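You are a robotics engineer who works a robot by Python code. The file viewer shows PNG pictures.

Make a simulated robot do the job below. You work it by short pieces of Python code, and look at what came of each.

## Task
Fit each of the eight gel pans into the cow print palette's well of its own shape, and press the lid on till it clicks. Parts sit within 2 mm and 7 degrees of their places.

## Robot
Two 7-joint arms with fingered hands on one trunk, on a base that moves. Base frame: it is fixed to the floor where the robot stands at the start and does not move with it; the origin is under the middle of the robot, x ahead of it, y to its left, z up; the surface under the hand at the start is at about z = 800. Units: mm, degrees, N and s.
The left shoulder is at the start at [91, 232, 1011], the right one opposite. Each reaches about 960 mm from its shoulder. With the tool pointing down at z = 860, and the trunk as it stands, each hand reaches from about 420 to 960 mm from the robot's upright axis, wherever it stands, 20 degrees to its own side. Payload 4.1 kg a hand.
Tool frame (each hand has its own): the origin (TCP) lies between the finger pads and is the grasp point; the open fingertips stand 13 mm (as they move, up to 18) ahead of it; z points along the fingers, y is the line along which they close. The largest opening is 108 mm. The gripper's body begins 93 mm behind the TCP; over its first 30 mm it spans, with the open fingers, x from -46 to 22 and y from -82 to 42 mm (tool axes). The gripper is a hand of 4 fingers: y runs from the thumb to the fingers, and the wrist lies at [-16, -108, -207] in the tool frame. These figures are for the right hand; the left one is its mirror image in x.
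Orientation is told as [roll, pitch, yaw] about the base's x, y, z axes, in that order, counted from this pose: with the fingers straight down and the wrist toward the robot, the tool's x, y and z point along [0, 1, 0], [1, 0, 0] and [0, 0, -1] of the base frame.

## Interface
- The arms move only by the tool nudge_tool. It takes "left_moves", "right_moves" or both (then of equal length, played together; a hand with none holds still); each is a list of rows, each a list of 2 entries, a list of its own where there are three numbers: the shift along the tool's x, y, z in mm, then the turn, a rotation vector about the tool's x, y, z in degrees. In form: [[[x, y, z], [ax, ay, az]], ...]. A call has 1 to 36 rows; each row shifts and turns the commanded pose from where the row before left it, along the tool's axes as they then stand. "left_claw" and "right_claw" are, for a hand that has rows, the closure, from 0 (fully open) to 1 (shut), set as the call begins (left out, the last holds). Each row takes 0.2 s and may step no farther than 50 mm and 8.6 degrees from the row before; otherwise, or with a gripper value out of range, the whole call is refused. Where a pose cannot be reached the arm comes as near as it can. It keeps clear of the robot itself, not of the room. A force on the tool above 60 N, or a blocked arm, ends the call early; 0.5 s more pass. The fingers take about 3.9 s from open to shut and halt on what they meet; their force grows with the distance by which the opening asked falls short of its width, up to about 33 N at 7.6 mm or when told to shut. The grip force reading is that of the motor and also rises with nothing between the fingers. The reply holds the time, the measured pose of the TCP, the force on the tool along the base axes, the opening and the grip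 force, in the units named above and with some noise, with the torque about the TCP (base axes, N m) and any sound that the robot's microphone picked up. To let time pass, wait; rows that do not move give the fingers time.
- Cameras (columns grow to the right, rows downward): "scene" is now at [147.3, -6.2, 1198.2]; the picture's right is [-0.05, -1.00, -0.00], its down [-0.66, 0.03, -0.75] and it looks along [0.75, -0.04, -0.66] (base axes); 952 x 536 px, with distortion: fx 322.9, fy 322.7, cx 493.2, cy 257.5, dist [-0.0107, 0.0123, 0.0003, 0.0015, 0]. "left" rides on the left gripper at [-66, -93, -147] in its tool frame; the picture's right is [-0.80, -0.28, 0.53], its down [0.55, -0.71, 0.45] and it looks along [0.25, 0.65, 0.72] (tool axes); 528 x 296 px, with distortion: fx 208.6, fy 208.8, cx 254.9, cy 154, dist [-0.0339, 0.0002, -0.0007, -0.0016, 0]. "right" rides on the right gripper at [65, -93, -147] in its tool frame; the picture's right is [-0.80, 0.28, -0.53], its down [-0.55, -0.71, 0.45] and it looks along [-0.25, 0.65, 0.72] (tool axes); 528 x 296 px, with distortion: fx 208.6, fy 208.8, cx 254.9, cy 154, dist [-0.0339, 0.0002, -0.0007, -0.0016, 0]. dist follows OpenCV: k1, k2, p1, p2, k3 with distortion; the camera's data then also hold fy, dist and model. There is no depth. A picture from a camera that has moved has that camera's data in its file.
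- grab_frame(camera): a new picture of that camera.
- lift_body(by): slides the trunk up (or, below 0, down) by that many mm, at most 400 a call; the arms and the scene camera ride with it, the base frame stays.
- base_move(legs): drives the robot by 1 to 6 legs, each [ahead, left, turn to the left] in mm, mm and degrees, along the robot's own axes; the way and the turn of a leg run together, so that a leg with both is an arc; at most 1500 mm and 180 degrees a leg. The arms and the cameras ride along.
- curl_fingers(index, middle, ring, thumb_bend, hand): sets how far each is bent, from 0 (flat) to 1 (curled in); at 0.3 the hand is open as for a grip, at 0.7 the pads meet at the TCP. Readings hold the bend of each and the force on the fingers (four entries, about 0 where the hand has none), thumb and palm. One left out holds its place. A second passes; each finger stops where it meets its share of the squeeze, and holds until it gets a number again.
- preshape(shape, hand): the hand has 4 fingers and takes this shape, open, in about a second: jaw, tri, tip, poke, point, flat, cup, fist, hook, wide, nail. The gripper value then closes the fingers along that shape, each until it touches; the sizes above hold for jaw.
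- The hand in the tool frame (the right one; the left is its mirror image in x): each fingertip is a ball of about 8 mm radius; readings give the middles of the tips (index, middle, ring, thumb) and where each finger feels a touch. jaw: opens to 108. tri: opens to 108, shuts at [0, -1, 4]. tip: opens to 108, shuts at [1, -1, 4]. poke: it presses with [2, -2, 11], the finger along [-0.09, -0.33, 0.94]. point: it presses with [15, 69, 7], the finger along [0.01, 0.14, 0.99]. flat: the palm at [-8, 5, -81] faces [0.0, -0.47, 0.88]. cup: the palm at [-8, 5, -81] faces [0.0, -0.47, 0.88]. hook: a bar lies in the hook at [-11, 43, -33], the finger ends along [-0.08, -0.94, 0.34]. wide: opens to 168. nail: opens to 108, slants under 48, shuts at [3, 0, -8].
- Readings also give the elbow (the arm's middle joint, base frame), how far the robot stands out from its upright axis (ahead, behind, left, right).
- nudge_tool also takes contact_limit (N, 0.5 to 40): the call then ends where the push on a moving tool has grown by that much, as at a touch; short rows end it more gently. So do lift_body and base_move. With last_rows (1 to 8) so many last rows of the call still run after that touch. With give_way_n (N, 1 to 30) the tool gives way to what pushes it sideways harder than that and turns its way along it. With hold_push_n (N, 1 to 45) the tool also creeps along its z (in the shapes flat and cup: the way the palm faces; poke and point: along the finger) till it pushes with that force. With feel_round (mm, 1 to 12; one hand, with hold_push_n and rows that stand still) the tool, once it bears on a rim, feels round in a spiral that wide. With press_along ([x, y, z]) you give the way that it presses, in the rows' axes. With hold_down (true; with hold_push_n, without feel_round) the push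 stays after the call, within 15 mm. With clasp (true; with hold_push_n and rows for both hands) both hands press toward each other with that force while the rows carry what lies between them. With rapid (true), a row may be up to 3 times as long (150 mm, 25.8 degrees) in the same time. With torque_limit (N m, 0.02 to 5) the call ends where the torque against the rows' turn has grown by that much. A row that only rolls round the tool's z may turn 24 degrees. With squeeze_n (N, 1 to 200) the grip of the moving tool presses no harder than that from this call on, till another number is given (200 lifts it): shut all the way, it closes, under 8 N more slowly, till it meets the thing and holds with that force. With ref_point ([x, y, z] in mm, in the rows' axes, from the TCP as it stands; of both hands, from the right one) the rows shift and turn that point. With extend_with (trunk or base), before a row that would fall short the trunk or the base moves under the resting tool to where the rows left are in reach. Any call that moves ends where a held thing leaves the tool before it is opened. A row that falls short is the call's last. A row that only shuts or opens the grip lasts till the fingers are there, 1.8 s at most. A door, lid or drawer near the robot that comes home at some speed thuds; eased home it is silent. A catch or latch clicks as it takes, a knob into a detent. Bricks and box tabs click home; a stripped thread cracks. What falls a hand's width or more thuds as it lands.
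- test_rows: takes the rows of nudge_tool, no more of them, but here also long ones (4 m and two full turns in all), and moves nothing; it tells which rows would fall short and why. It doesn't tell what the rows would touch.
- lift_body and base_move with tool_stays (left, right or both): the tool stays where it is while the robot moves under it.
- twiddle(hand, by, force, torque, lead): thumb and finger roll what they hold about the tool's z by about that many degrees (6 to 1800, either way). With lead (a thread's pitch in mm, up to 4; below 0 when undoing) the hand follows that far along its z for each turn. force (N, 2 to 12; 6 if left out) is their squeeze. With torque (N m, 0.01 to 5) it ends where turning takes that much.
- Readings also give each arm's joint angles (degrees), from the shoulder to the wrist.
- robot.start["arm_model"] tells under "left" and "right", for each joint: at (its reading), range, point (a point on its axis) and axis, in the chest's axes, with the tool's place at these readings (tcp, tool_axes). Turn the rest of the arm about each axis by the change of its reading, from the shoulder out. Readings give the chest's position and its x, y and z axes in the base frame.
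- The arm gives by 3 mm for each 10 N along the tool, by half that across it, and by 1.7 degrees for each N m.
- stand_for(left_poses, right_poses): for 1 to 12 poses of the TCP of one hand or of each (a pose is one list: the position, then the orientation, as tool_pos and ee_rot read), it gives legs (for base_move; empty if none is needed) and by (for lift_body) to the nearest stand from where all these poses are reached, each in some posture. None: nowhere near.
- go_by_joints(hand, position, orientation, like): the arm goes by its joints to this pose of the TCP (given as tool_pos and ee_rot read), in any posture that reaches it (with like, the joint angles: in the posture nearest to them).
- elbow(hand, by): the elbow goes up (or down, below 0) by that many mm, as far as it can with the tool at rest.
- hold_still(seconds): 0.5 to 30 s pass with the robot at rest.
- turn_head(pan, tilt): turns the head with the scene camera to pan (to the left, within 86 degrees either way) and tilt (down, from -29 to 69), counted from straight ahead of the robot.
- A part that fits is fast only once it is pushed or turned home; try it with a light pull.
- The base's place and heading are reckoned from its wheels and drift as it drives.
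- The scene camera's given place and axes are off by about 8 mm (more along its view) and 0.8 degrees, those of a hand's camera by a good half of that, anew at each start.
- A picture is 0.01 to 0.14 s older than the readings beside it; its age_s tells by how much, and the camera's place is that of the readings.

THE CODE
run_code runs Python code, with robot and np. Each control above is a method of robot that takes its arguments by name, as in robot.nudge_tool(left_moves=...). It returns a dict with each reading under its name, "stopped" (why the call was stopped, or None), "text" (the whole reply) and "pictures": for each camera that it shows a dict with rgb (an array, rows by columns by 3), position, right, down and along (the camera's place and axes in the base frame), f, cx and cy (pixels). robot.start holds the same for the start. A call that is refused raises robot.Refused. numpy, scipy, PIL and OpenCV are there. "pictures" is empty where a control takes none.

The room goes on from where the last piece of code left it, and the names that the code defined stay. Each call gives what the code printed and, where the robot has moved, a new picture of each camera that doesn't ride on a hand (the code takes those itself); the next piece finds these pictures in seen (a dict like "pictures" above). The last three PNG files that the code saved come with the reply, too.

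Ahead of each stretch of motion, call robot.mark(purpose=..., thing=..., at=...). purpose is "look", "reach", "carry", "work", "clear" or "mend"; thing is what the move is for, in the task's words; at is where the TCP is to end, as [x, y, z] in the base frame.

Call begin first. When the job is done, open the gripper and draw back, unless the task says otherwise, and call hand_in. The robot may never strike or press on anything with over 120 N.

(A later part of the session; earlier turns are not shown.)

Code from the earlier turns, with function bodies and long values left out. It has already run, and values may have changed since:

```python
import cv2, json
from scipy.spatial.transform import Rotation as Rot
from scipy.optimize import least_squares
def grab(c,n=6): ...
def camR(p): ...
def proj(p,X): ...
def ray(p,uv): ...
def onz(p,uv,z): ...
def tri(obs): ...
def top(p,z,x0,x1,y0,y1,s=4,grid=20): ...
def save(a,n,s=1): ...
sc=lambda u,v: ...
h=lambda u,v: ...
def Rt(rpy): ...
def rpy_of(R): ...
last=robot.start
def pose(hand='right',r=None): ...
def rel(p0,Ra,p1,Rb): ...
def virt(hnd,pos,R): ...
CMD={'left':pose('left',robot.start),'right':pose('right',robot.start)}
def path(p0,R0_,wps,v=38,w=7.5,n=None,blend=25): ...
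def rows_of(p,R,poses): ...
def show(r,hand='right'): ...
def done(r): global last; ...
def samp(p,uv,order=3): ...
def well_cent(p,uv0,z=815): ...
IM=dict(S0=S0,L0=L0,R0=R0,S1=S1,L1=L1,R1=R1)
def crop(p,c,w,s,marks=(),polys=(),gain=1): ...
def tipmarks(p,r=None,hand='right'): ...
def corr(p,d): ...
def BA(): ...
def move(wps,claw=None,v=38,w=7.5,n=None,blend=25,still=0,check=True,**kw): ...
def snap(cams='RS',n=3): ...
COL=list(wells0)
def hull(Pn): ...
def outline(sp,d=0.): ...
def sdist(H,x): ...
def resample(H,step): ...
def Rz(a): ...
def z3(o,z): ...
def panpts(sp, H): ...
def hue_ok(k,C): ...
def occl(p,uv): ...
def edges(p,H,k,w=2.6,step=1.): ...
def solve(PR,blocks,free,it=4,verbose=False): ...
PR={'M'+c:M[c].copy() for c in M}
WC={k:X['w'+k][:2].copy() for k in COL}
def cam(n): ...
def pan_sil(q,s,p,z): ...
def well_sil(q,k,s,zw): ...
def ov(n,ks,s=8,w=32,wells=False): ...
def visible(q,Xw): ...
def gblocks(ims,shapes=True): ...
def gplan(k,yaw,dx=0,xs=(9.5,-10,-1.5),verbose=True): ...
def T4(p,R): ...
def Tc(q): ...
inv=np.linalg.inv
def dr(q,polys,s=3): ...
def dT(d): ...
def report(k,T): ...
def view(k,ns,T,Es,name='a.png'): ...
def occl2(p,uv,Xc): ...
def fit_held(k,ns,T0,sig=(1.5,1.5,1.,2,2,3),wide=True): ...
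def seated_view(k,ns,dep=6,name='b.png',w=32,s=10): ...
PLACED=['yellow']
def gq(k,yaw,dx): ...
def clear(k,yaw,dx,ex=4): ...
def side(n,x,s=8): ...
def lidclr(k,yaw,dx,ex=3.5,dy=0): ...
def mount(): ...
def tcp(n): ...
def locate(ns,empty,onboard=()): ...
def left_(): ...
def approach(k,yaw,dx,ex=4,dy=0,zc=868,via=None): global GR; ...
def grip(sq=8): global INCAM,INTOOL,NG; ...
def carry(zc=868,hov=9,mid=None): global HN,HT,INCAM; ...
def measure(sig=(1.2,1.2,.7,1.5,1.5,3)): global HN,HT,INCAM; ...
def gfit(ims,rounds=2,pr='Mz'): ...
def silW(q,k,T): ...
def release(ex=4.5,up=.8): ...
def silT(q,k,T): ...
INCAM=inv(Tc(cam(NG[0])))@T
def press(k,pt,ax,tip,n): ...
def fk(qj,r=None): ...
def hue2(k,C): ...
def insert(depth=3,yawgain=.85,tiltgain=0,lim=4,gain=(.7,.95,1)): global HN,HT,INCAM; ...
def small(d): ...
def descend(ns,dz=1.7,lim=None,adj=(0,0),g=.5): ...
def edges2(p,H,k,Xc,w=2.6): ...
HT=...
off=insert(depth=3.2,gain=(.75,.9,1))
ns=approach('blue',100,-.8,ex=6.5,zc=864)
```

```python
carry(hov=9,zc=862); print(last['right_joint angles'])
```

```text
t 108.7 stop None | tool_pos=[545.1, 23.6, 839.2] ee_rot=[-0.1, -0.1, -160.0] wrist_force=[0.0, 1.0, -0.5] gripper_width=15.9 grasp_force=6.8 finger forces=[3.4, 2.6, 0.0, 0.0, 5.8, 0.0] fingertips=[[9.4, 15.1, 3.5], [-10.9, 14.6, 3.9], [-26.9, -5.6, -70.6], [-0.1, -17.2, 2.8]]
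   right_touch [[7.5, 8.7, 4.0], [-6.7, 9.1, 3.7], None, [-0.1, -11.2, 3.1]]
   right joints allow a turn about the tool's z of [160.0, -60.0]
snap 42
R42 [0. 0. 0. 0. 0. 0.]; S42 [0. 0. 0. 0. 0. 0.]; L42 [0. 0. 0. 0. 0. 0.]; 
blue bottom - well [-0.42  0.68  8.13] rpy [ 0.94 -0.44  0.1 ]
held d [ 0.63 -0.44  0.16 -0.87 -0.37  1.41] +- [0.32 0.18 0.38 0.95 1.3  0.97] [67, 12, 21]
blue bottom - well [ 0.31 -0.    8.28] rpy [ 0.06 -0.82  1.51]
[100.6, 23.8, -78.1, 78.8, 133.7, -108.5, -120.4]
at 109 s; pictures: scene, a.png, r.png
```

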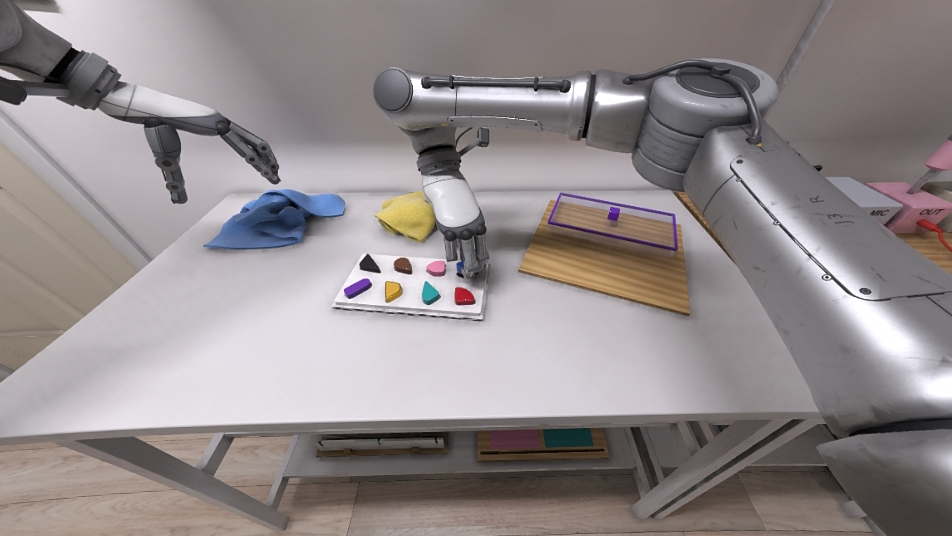

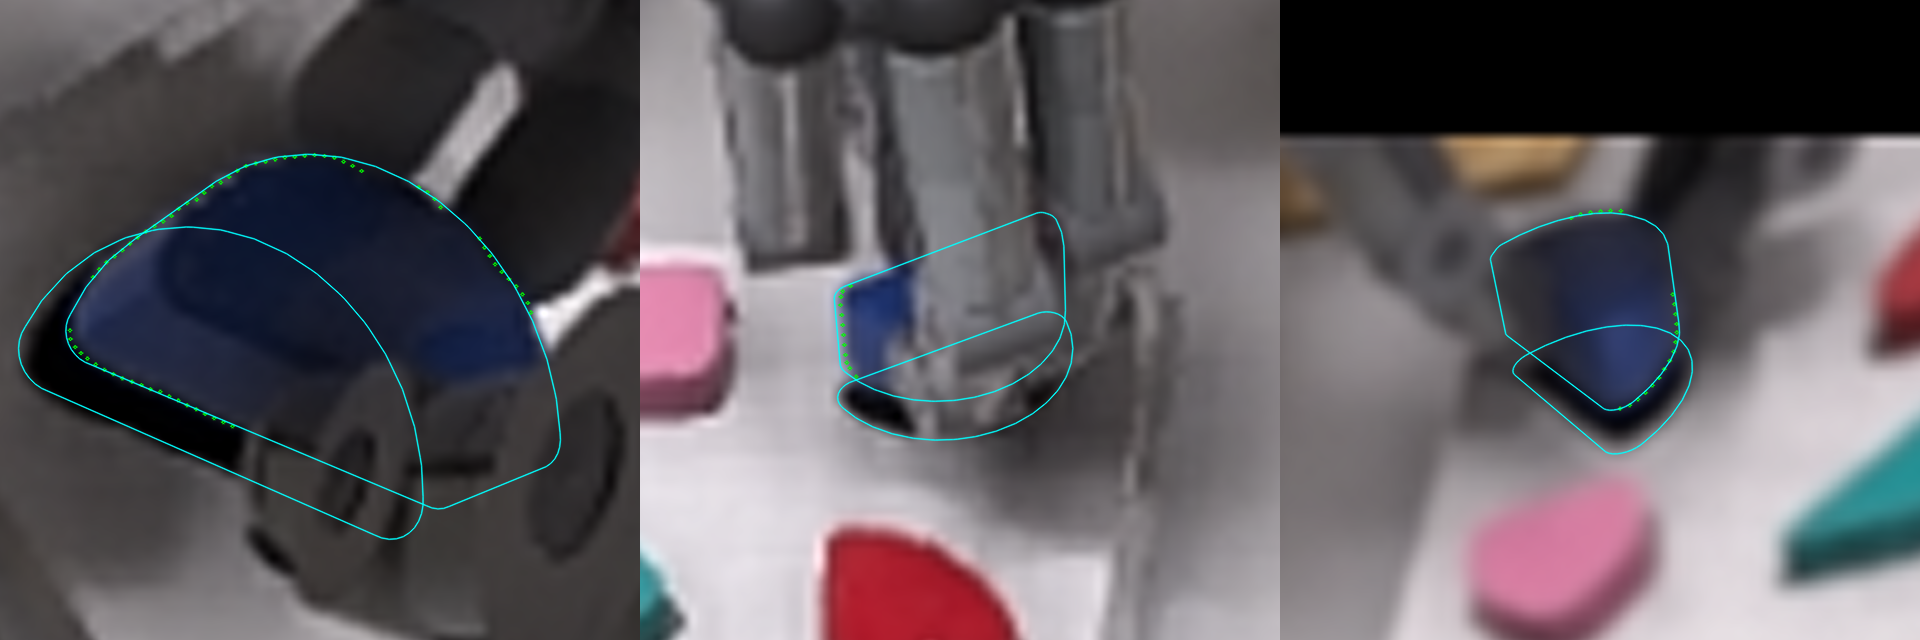

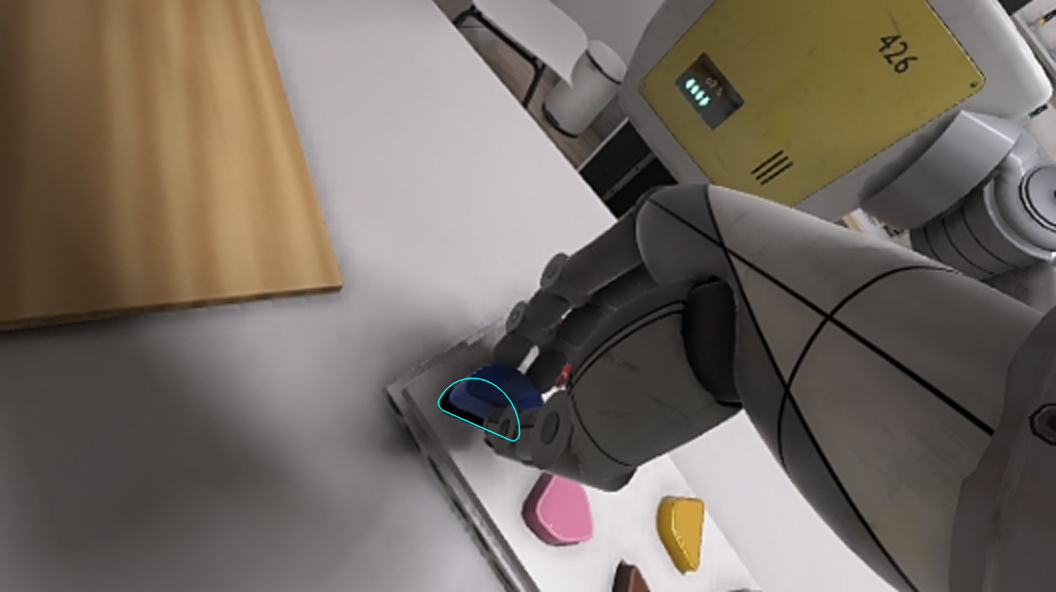

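```python
def rim_edges(q,k,seated,w=2.4):
    H=well_sil(q,k,PR['s'+k],PR['zw']); x,nn=resample(H,1.); t=np.arange(-w-.4,w+.41,.2); pr=samp(q,x[:,None]+nn[:,None]*t[:,None]).mean(2)
    T=T4([*WC[k],PR['zw'][0]+10.3],np.eye(3)) if seated else HT
    topo=hull(proj(q,z3(outline(PR['s'+k]),0)@T[:3,:3].T+T[:3,3])) if seated else silT(q,k,T)
    hh,ww=q['rgb'].shape[:2]
    Ci=pr[:,:16].min(1); Co=pr[:,-5:].mean(1); ok=(sdist(topo,x)>2.5)&(Co>1.6*Ci+10)&~occl(q,x)&(x.min(1)>4)&(x[:,1]<hh-5)&(x[:,0]<ww-5); out=[]
    for j in np.where(ok)[0]:
        b=(pr[j]-Ci[j])/(Co[j]-Ci[j]); c=np.where((b[:-1]<.5)&(b[1:]>=.5))[0]
        if len(c)!=1: continue
        c=c[0]; out.append(x[j]+nn[j]*(t[c]+.2*(.5-b[c])/(b[c+1]-b[c])))
    return np.array(out).reshape(-1,2)
def locate2(n):
    c=IM[n]['cam']; PR.setdefault('D'+n,np.zeros(6)); samp(IM[n],np.zeros((1,2)))
    for _ in range(3):
        q=cam(n); B=[(lambda d:d/(np.array([.7,.7,.7,.08,.08,.08])*(1 if c=='right' else .3)),['D'+n],0)]; cnt={}
        for k in COL:
            if not visible(q,[*WC[k],813]): continue
            E=rim_edges(q,k,k in PLACED); cnt[k]=len(E)
            if len(E)>5: B.append((lambda d,E=E,k=k:(sdist(well_sil(corr(IM[n],PR['M'+c]+d),k,PR['s'+k],PR['zw']),E)-PR['B'+c][1])/(1 if k in PLACED else .6),['D'+n],.8))
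        solve(PR,B,['D'+n],2)
    print(n,PR['D'+n],cnt)
k='blue'
for n in HN[:2]: locate2(n)
T0=Tc(cam(HN[0]))@INCAM; report(k,T0)
HT,Es=fit_held(k,HN,T0,sig=(1,1,.6,1.5,1.5,3),wide=False); report(k,HT); view(k,HN,HT,Es)
```

```text
R42 [-0.49 -0.34  1.    0.02 -0.03  0.1 ] {'brown': 16, 'pink': 0, 'blue': 33, 'purple': 0, 'yellow': 50, 'teal': 0, 'red': 0}
S42 [-0.06 -0.03 -0.01  0.   -0.01  0.  ] {'black': 25, 'brown': 22, 'pink': 23, 'blue': 5, 'purple': 33, 'yellow': 25, 'teal': 23, 'red': 24}
blue bottom - well [-0.96 -0.04  7.24] rpy [ 0.85 -0.45  0.05]
held d [ 0.88 -0.36  0.47 -0.33 -0.27  0.3 ] +- [0.32 0.18 0.37 0.95 1.29 0.97] [67, 11, 19]
blue bottom - well [-0.01 -0.5   7.72] rpy [ 0.52 -0.73  0.35]
at 109 s; pictures: a.png
```

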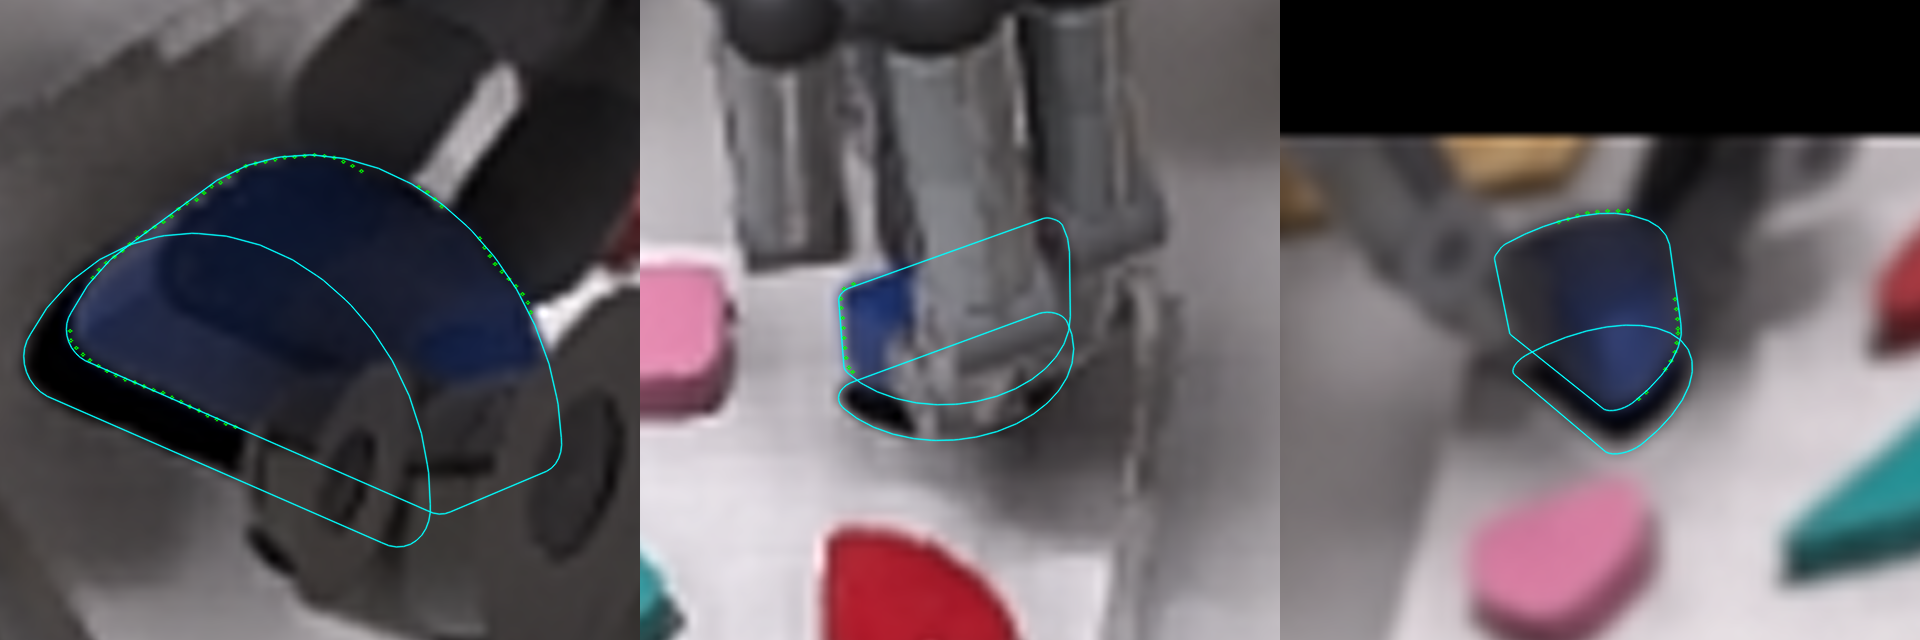

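```python
def locate(ns,empty,onboard=()):
    for n in ns:
        samp(IM[n],np.zeros((1,2)))
        if n[0]!='L': locate2(n)
off=insert(depth=4,gain=(.75,.8,1))
if off[2]<-2.5 and np.linalg.norm(off[:2])<1.1: release(up=0)
```

```text
blue bottom - well [-0.01 -0.5   7.72] rpy [ 0.52 -0.73  0.35]
t 110.2 stop None | tool_pos=[544.9, 24.3, 828.7] ee_rot=[0.0, 0.1, -160.0] wrist_force=[0.1, 0.0, 1.0] gripper_width=15.2 grasp_force=6.6 finger forces=[4.1, 2.6, 0.1, 0.0, 5.8, 0.0] fingertips=[[10.0, 15.2, 5.6], [-10.9, 14.6, 3.9], [-26.9, -5.6, -70.6], [-0.1, -17.2, 2.8]]
   right_touch [[8.5, 10.1, 4.6], [-7.3, 8.8, 4.0], None, [0.0, -10.4, 3.1]]
   right joints allow a turn about the tool's z of [150.0, -60.0]
snap 43
R43 [ 0.92 -0.27  0.99  0.    0.03  0.1 ] {'brown': 18, 'pink': 0, 'blue': 18, 'purple': 0, 'yellow': 52, 'teal': 0, 'red': 0}
S43 [-0.07 -0.02 -0.01  0.   -0.01  0.  ] {'black': 25, 'brown': 22, 'pink': 23, 'blue': 1, 'purple': 33, 'yellow': 25, 'teal': 23, 'red': 24}
blue bottom - well [ 0.62 -0.48 -3.08] rpy [ 0.77 -0.8   0.27]
held d [-0.13 -0.   -0.03  0.14  0.21 -0.09] +- [0.35 0.21 0.41 0.9  0.95 0.91] [37, 8, 24]
blue bottom - well [ 0.43 -0.44 -3.11] rpy [ 0.91 -0.59  0.18]
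t 111.6 stop None | tool_pos=[545.1, 24.5, 828.4] ee_rot=[0.0, 0.1, -160.0] wrist_force=[-0.3, 0.5, 0.2] gripper_width=29.2 grasp_force=0.0 finger forces=[0.0, 0.0, 0.0, 0.1, 0.0, 0.0] fingertips=[[10.2, 22.5, 4.5], [-10.3, 22.1, 3.3], [-26.8, -8.3, -61.7], [-0.8, -22.9, 2.4]]
   left_mean force [0.03, 0.1, 0.3]
   right_mean force [-0.35, -0.22, 0.11]
   right joints allow a turn about the tool's z of [150.0, -60.0]
snap 44
R44 [ 0.72 -0.36  0.79  0.01  0.02  0.08] {'brown': 18, 'pink': 0, 'blue': 24, 'purple': 0, 'yellow': 52, 'teal': 0, 'red': 0}
S44 [-0.08 -0.04 -0.01  0.   -0.01  0.  ] {'black': 25, 'brown': 22, 'pink': 23, 'blue': 3, 'purple': 33, 'yellow': 25, 'teal': 23, 'red': 24}
at 112 s; pictures: scene, a.png, b.png
```

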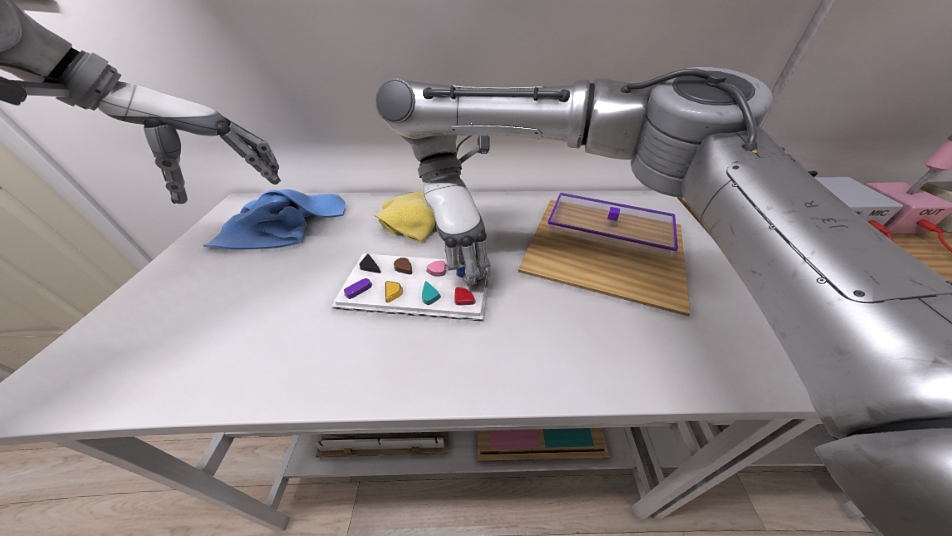

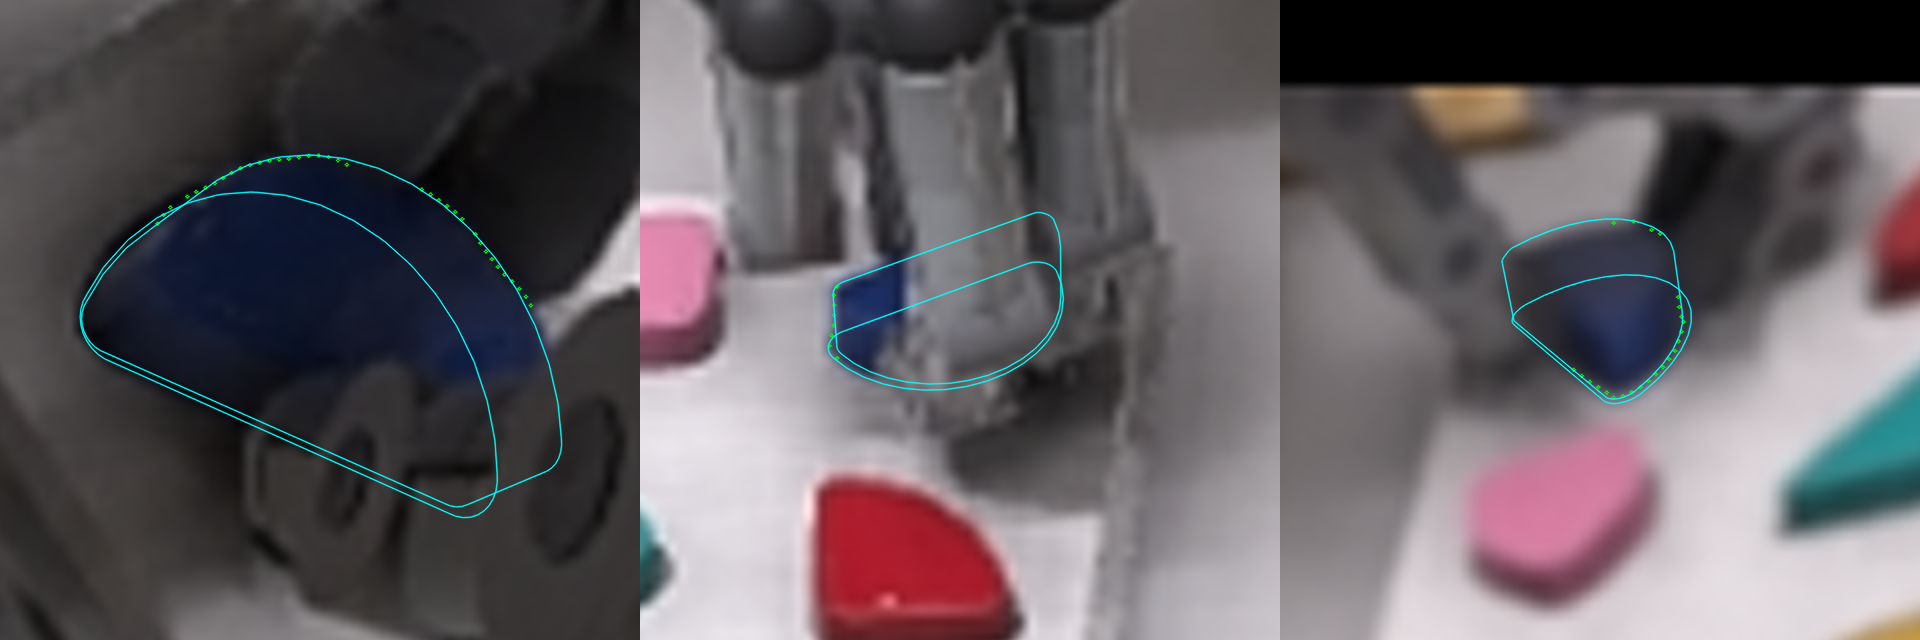

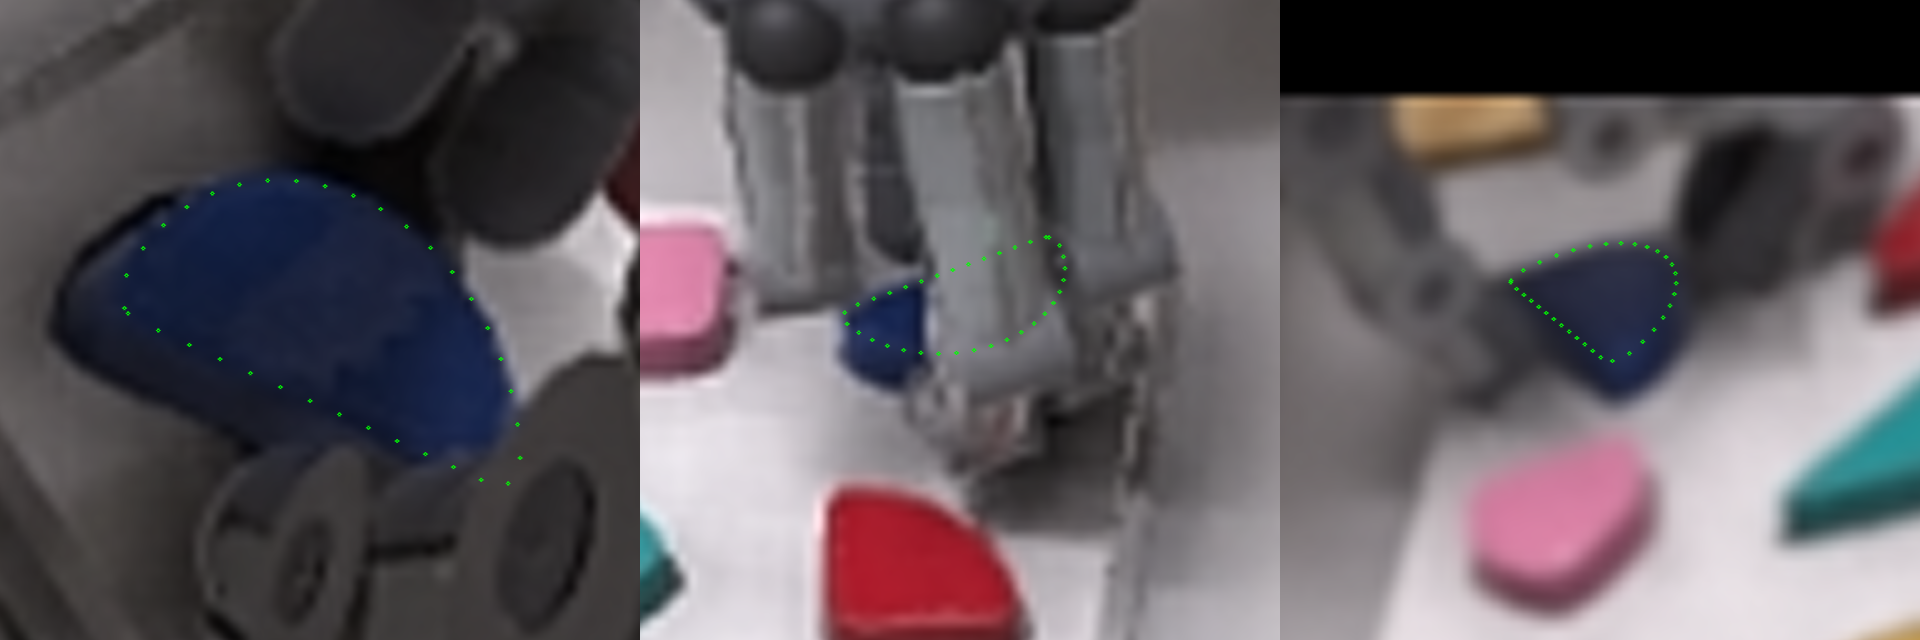

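```python
save(np.vstack([np.hstack([top(cam(n),814,440,620,-30,250,3) for n in l]) for l in [['R16','R37'],['S1','R27']]]),'a.png')
save(np.hstack([top(cam(n),848,650,720,-300,-235,6,10) for n in ['R25','R0','L0','S1','S44']]),'b.png')
save(np.hstack([crop(IM['R37'],(95,225),36,10),crop(IM['R8'],(145,250),36,10,gain=1.2)]),'c.png')
```

```text
at 112 s; pictures: a.png, b.png, c.png
```

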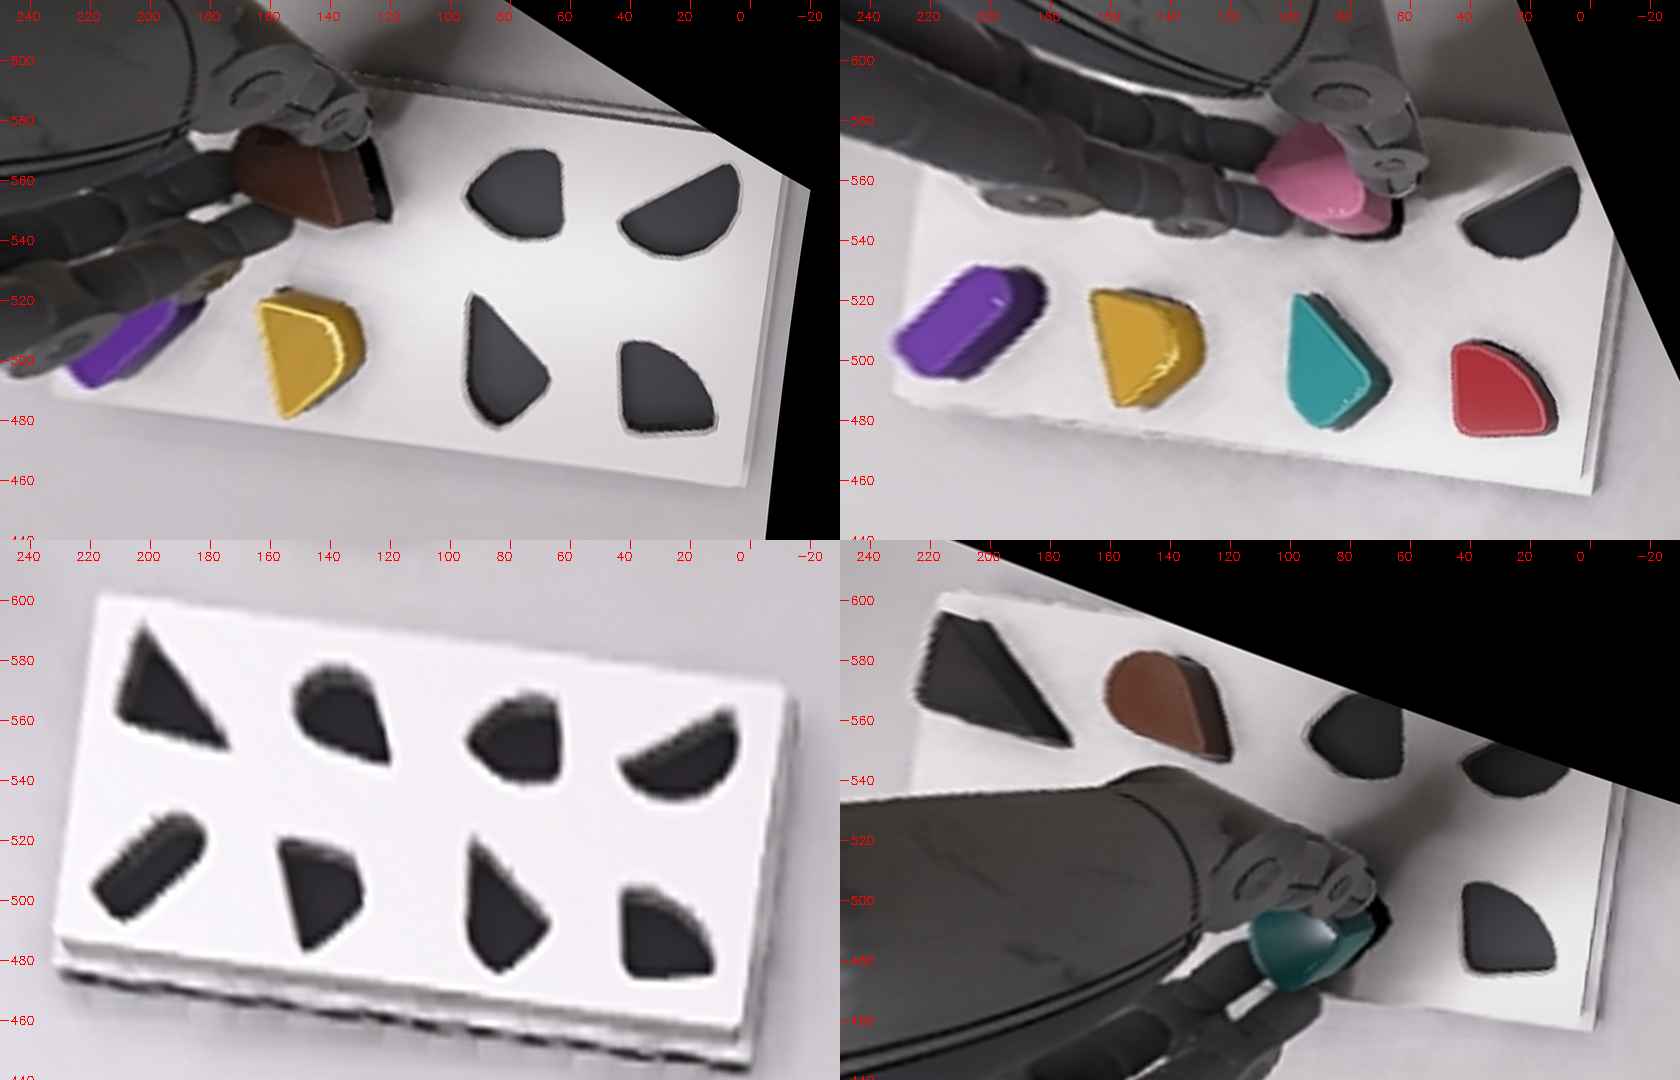

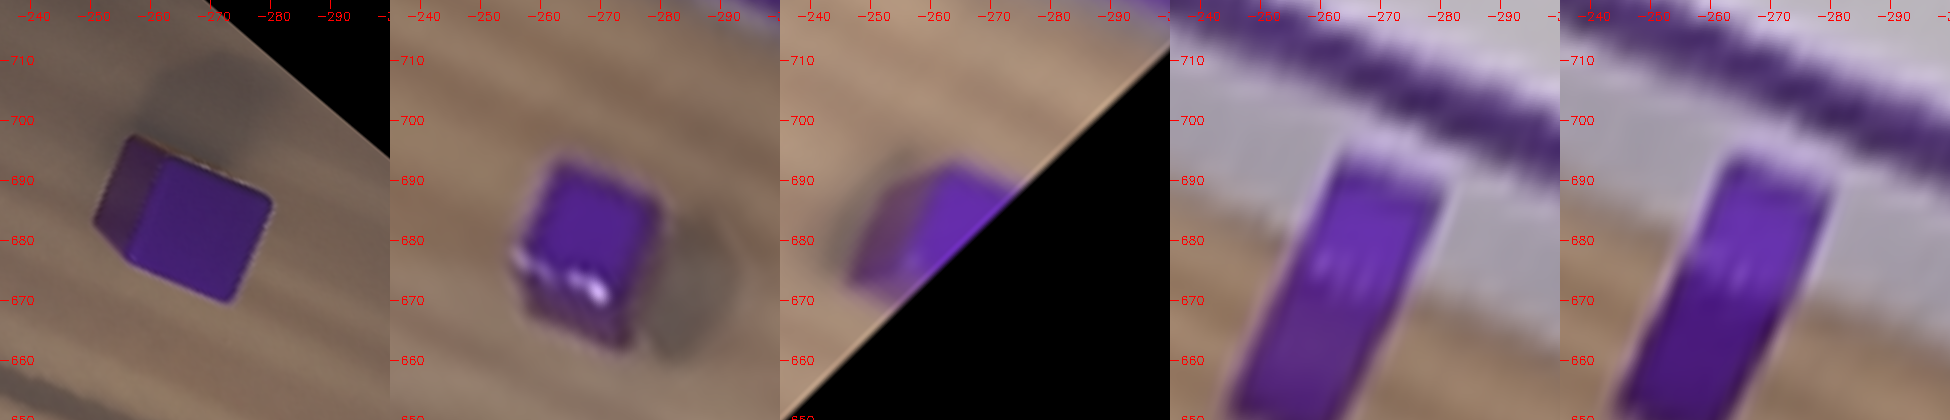

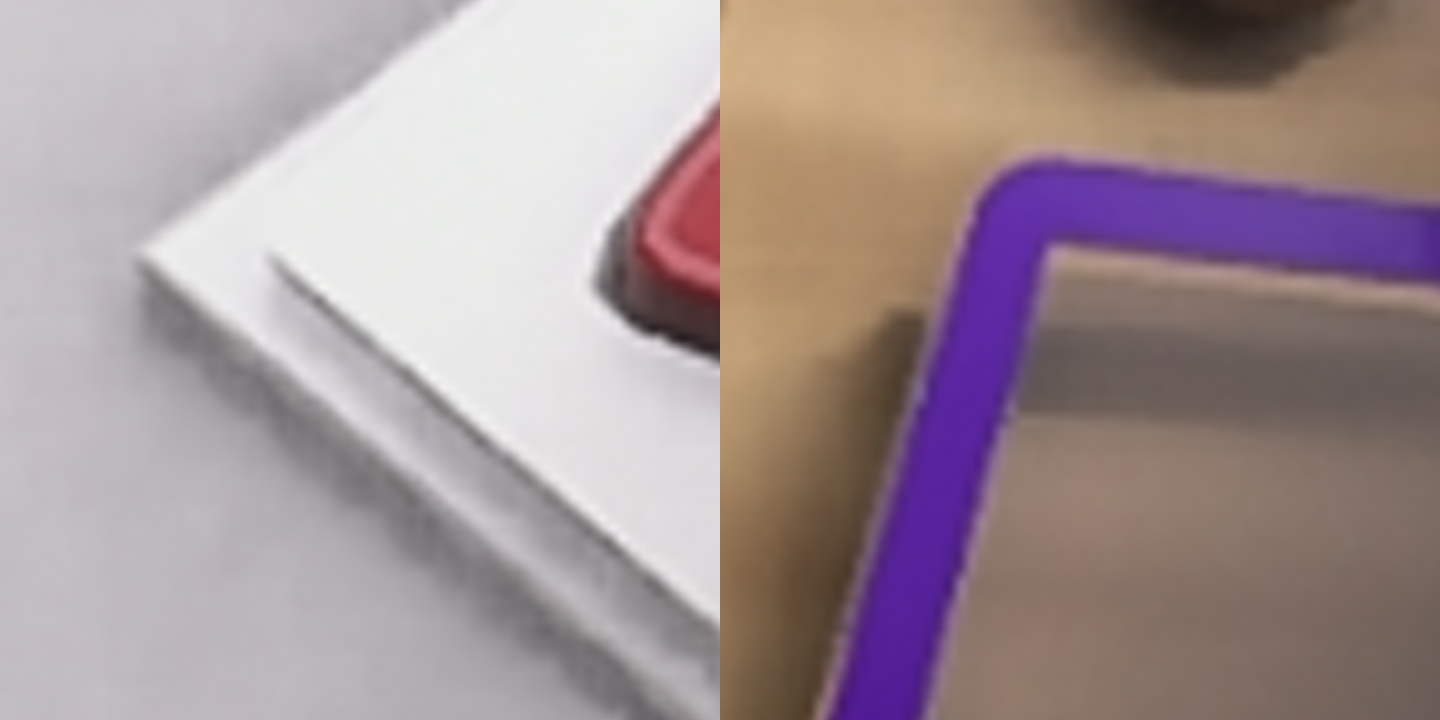

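```python
ZD=814.2
def rect_side(par,i,s):  # par: cx,cy,yaw,hx,hy ; side 0:+x 1:+y 2:-x 3:-y
    R=Rz(par[2])[:2,:2]; nn=np.array([[1,0],[0,1],[-1,0],[0,-1]][i],float); tt=np.array([-nn[1],nn[0]]); hn,ht=(par[3],par[4]) if i%2==0 else (par[4],par[3])
    return par[:2]+(nn*hn+np.outer(s*ht,tt))@R.T,R@nn
DK=np.array([530.3,111.7,-7.4,58,116.])
rows=[]
for n,i in [('R16',0),('R21',0),('R42',0),('S1',0),('R37',0),('S1',2),('R10',2),('R5',2),('R16',2),('L1',1),('S1',1),('R10',1),('R21',1),('R16',3),('R37',3),('R27',3),('R32',3),('R40',3),('S1',3)]:
    q=cam(n); Pp,nn=rect_side(DK,i,np.linspace(-1.1,1.1,1400)); d=np.arange(-5,5,1/8)
    uv=proj(q,np.concatenate([Pp[None]+d[:,None,None]*nn,np.full((len(d),1400,1),ZD)],-1)).astype(np.float32)
    im=np.clip(cv2.remap(q['rgb'].astype(np.float32),uv[...,0],uv[...,1],cv2.INTER_CUBIC),0,255).astype(np.uint8)
    im[40,::25]=im[40,1::25]=im[40,2::25]=[255,0,0]; im[0]=0; cv2.putText(im,f'{n} s{i}',(5,20),0,.6,(255,0,0),2); rows.append(im)
save(np.vstack(rows),'a.png')
print(np.mean([WC[k] for k in COL],0))
```

```text
[529.2  111.86]
at 112 s; pictures: a.png
```

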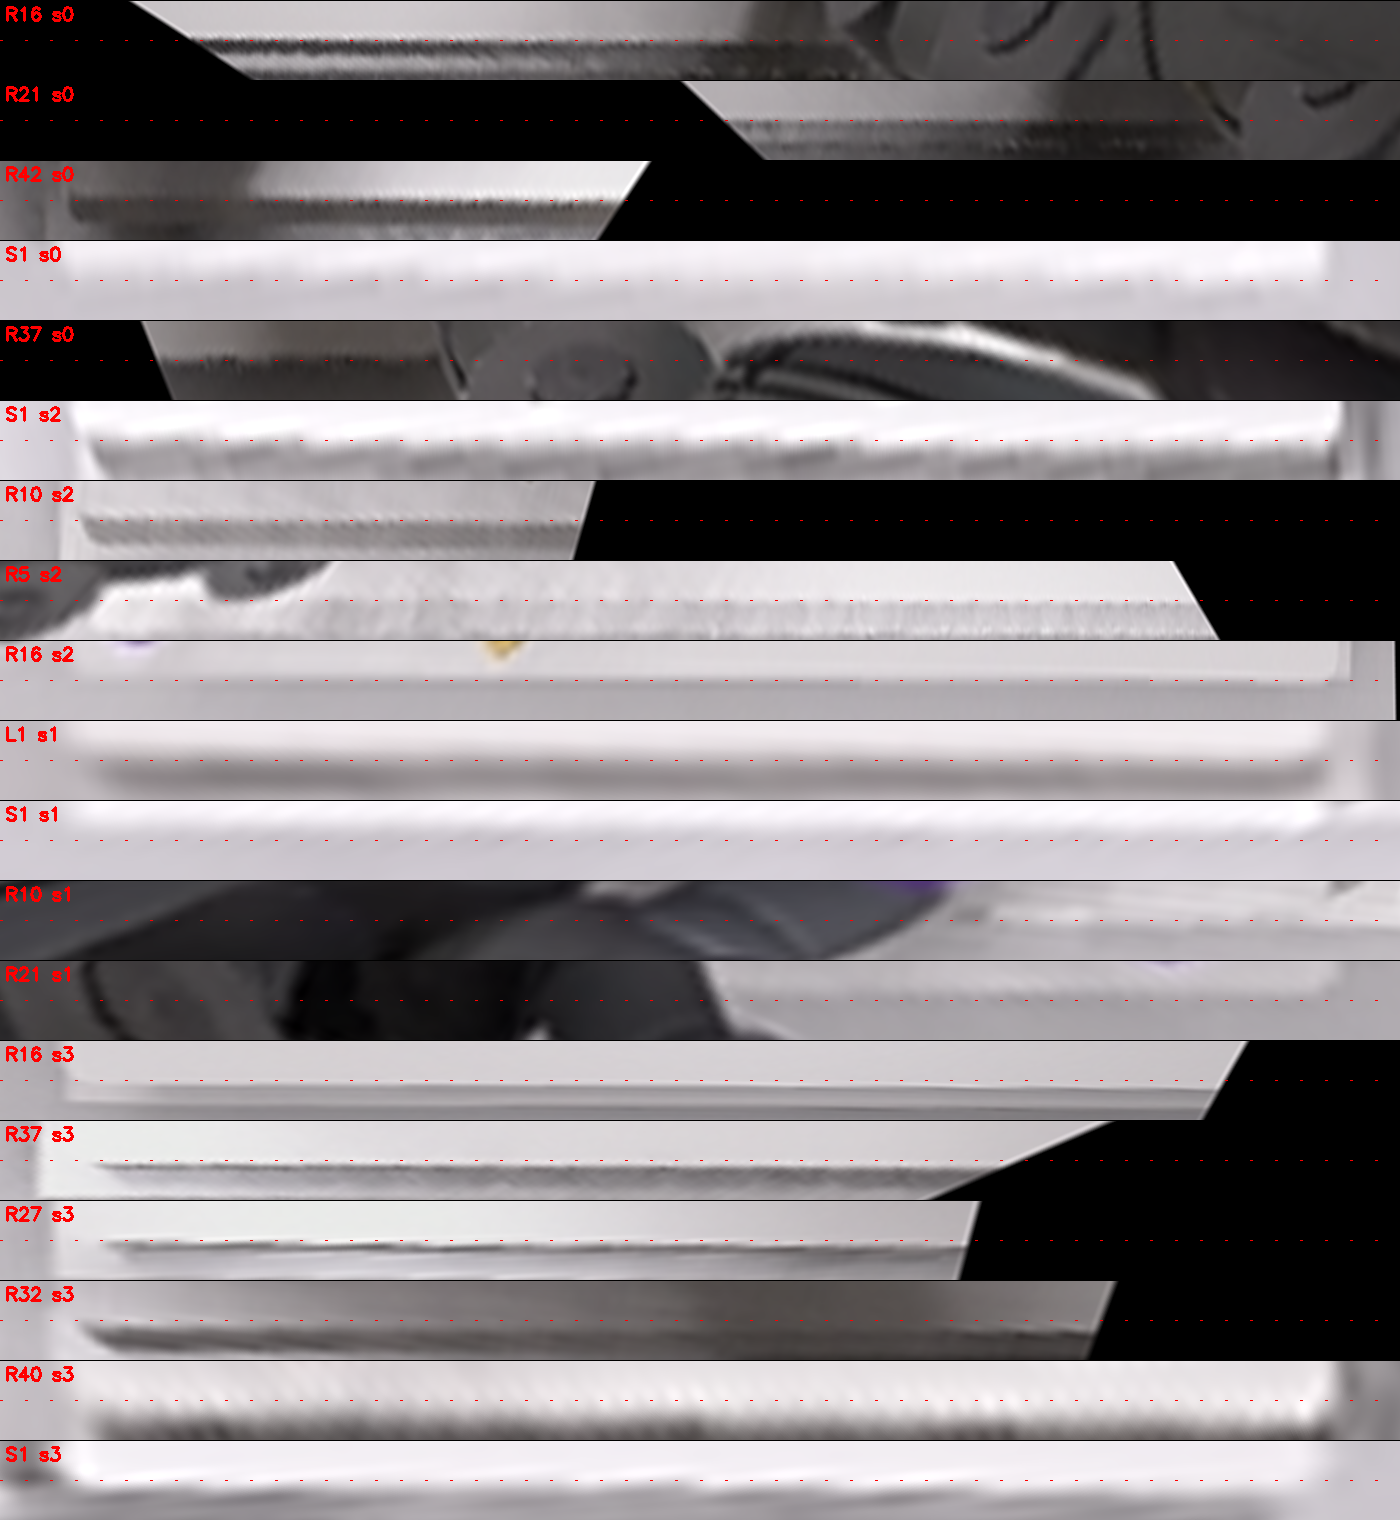

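```python
EO=[]
for n,i,a,b in [('R16',0,230,700),('R21',0,760,1020),('R42',0,280,590),('S1',0,120,1300),('R37',0,190,420),('S1',2,120,1300),('R10',2,110,560),('R5',2,750,1170),('R16',2,300,1300),('L1',1,130,1280),('S1',1,130,1280),('R21',1,780,1290),('R16',3,200,1180),('R37',3,140,960),('R27',3,150,930),('R32',3,130,600),('R40',3,130,1280),('S1',3,130,1250)]:
    q=cam(n); ss=np.linspace(a,b,max(3,(b-a)//130)+1)/1400*2.2-1.1
    for s0,s1 in zip(ss[:-1],ss[1:]):
        Pp,nn=rect_side(DK,i,np.linspace(s0,s1,21)); d=np.arange(-3.5,3.5,.05)
        Xs=np.concatenate([Pp[None]+d[:,None,None]*nn,np.full((len(d),21,1),ZD)],-1); pr=samp(q,proj(q,Xs)).mean((1,2)); g=np.gradient(pr)*np.exp(-d**2/60); j=np.argmin(g)
        EO.append((q,i,proj(q,Xs[j,10]),n))
def rres(x):
    out=[]
    for q,i,uv,n in EO:
        Pp,nn=rect_side(x[:5],i,np.array([0.])); out.append((onz(q,uv,x[5])[:2]-Pp[0])@nn*(1 if n[0]=='R' else .5))
    return np.array(out)
s=least_squares(rres,np.r_[DK,ZD],loss='soft_l1',f_scale=.2); DK=s.x[:5]; ZD=s.x[5]; print(s.x,np.median(abs(s.fun)))
# lid frame: centre line of the purple band
def purp(C): return np.maximum(0,((C[...,2]-C[...,1])/(C.sum(-1)+20))-.05)
def lid_pts(q,T,hx,hy,w=9,ns=14):
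    out=[]; hh,ww=q['rgb'].shape[:2]
    for i in range(4):
        for s_ in np.linspace(-.86,.86,ns if i%2==0 else ns//2):
            Pp,nn=rect_side(np.array([0,0,0,hx,hy]),i,s_+np.linspace(-.035,.035,7)); Xw=z3(Pp,0)@T[:3,:3].T+T[:3,3]
            if not visible(q,Xw[3]): continue
            uv=proj(q,Xw); tg=uv[-1]-uv[0]; tg/=np.linalg.norm(tg); nr=np.array([-tg[1],tg[0]]); sc_=q['f']/((Xw[3]-q['position'])@q['along']); W=max(4.5,w*sc_)
            t=np.linspace(-W,W,61); U=uv[None]+t[:,None,None]*nr
            if U.min()<1 or U[...,0].max()>ww-2 or U[...,1].max()>hh-2: continue
            if q['cam']=='right' and occl(q,U[::15,3]).any(): continue
            C=samp(q,U).mean(1); f=purp(C); j=np.argmax(f*np.exp(-(t/W)**2))
            if f[j]<.07 or C[j,0]<C[j,1]*1.15 or max(f[:3].max(),f[-3:].max())>.25*f[j]: continue
            e=[]
            for sl,Co in [(slice(j,None,-1),C[:6].mean(0)),(slice(j,None),C[-6:].mean(0))]:
                ff=f[sl]; m=np.argmax(ff<.15*f[j]); mo=min(len(ff)-1,m+int(1.2/(t[1]-t[0]))+1); Co=C[sl][mo]; Wm=np.eye(3)-.5/3
                d=(Co-C[j])@Wm; b=(C[sl]-C[j])@Wm@d/(d@d+1e-9); c=np.where((b[:mo]<.5)&(b[1:mo+1]>=.5))[0]
                if len(c): c=c[-1]; e.append(t[sl][c]+(t[sl][c+1]-t[sl][c])*(.5-b[c])/(b[c+1]-b[c]))
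            if len(e)==2: out.append((i,uv[3]+nr*np.mean(e),abs(e[1]-e[0])/sc_))
    return out
def lid_res(q,pts,T,hx,hy):
    out=[]; V=ray(q,np.array([p[1] for p in pts]))
    Ns=[]
    for i in range(4):
        Pp,nn=rect_side(np.array([0,0,0,hx,hy]),i,np.array([-1,1.])); Xw=z3(Pp,0)@T[:3,:3].T+T[:3,3]-q['position']; N=np.cross(*Xw); Ns.append(N/np.linalg.norm(N))
    return np.array([Ns[p[0]]@v*q['f'] for p,v in zip(pts,V)])
LN=['R0','L0','S1','R1','R2','R3','R8','R9','R14','R19','R25','S8','S14']
x=np.array([681,-268.5,-23,828.7,58.7,117.5])
for it in range(3):
    TT=lambda x:T4([x[0],x[1],x[3]],Rz(x[2])); O=[(cam(n),lid_pts(cam(n),TT(x),x[4],x[5])) for n in LN]; O=[o for o in O if o[1]]
    s=least_squares(lambda x:np.concatenate([lid_res(q,p,TT(x),x[4],x[5]) for q,p in O]),x,loss='soft_l1',f_scale=.3); x=s.x; print(x,np.median(abs(s.fun)),[len(o[1]) for o in O])
LID=x.copy()
for n in ['S40','S41','S44','R40','R25','S1']:
    q=cam(n); p=lid_pts(q,TT(x),x[4],x[5]); rr_=lid_res(q,p,TT(x),x[4],x[5]); ii=np.array([a[0] for a in p]); print(n,[round(np.median(rr_[ii==i]),2) if (ii==i).any() else None for i in range(4)])
```

```text
[530.24 110.89  -7.69  58.12 116.   813.36] 0.1362680204785121
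[ 681.24 -267.9   -22.85  828.03   59.74  117.85] 0.08856200341456057 [42, 20, 34, 7, 8, 6, 11, 12, 8, 3, 18, 30, 34]
[ 681.25 -267.88  -22.86  828.04   59.73  117.86] 0.08572736508310952 [42, 21, 32, 7, 7, 6, 11, 12, 8, 4, 17, 28, 33]
[ 681.25 -267.88  -22.86  828.04   59.73  117.86] 0.08561992247606315 [42, 21, 32, 7, 7, 6, 11, 12, 8, 4, 17, 28, 33]
S40 [np.float64(-0.04), np.float64(0.08), np.float64(0.04), np.float64(0.17)]
S41 [np.float64(0.04), np.float64(0.02), np.float64(-0.02), np.float64(0.25)]
S44 [np.float64(0.01), np.float64(0.13), np.float64(0.21), np.float64(0.18)]
R40 [None, np.float64(-0.11), np.float64(-0.67), None]
R25 [None, np.float64(0.03), np.float64(0.1), np.float64(-0.22)]
S1 [np.float64(-0.01), np.float64(0.0), np.float64(0.18), np.float64(0.23)]
at 112 s; pictures: none, as the robot has not moved
```

```python
Rg=Rt([0,0,LID[2]+90]); kxy=LID[:2]+Rg[:2,1]*.8+Rg[:2,0]*.1; c,Rc=CMD['right']
robot.mark(purpose='reach',thing='lid',at=[*map(float,kxy),845.])
move([([c[0],c[1],872],Rc),([*kxy,888],Rg),([*kxy,868],Rg)],claw=1-33/108,blend=18)
ns=[p['name'] for p in snap('RSL',4)]; locate(ns,())
def fit_lid(ns,T0,sig=(3,3,3,2,2,2),ws=(12,9,8)):
    P_={'d':np.zeros(6)}
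    for w in ws:
        O=[(cam(n),lid_pts(cam(n),T0@dT(P_['d']),LID[4],LID[5],w)) for n in ns]; B=[(lambda d:d/np.array(sig),['d'],0)]
        for q,p in O:
            if p: B.append((lambda d,q=q,p=p:lid_res(q,p,T0@dT(d),LID[4],LID[5])/(.25 if q['cam']=='scene' else .5),['d'],2))
        A,_=solve(P_,B,['d'],4)
    T=T0@dT(P_['d']); print('lid',T[:3,3],Rot.from_matrix(T[:3,:3]).as_euler('xyz',degrees=True),'+-',np.sqrt(np.diag(inv(A))),[(len(p),round(float(np.median(abs(lid_res(q,p,T,LID[4],LID[5])))),2)) for q,p in O if p]); return T
TL=fit_lid(ns,TT(LID))
print('tcp err',tcp(ns[0])[:3,3]-CMD['right'][0],last['right_joint angles'])
KN=np.array([[a,b,z] for a in(-9.1,9.1) for b in(-9.1,9.1) for z in(2,20)])
def lid_polys(q,T,zs=(0,)):
    f=lambda P_:proj(q,P_@T[:3,:3].T+T[:3,3]); o=np.vstack([rect_side(np.array([0,0,0,LID[4],LID[5]]),i,np.linspace(-1,1,12))[0] for i in range(4)])
    return [f(z3(o,z)) for z in zs]+[hull(f(KN))]
q=cam(ns[0]); save(dr(q,lid_polys(q,TT(LID))),'r.png')
def allseated(n,c,w,s):
    q=cam(n); return crop(q,c,w,s,np.vstack([proj(q,z3(resample(outline(PR['s'+k],-.5)+WC[k],4)[0],822.2)) for k in COL]))
save(allseated(ns[1],(412,287),85,10)[450:1250],'a.png'); save(allseated(ns[2],(378,62),60,9),'b.png')
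```

```text
t 116.6 stop None | tool_pos=[680.5, -267.3, 869.8] ee_rot=[0.1, -0.2, 67.4] wrist_force=[-0.8, -0.1, -0.1] gripper_width=33.4 grasp_force=0.0 finger forces=[0.1, 0.0, 0.0, 0.0, 0.0, 0.0] fingertips=[[9.0, 23.8, 3.4], [-9.5, 24.7, 3.7], [-27.3, -7.9, -59.4], [-2.2, -25.3, 3.1]]
   right joints allow a turn about the tool's z of [30.0, -140.0]
snap 45
R45 [-0.47 -0.01 -0.22  0.01 -0.04 -0.02] {'black': 0, 'brown': 0, 'pink': 0, 'blue': 28, 'yellow': 0, 'teal': 0, 'red': 0}
S45 [-0.09 -0.05 -0.01  0.01 -0.01  0.  ] {'black': 25, 'brown': 22, 'pink': 23, 'blue': 29, 'purple': 33, 'yellow': 25, 'teal': 23, 'red': 24}
lid [ 681.13 -267.85  828.2 ] [ -0.06  -0.12 -22.83] +- [0.14 0.2  0.17 0.14 0.15 0.13] [(16, 0.03), (33, 0.07)]
tcp err [-0.39  0.05  1.35] [103.6, 71.0, -99.9, 91.5, 136.1, -50.2, -42.1]
at 117 s; pictures: scene, r.png, a.png, b.png
```

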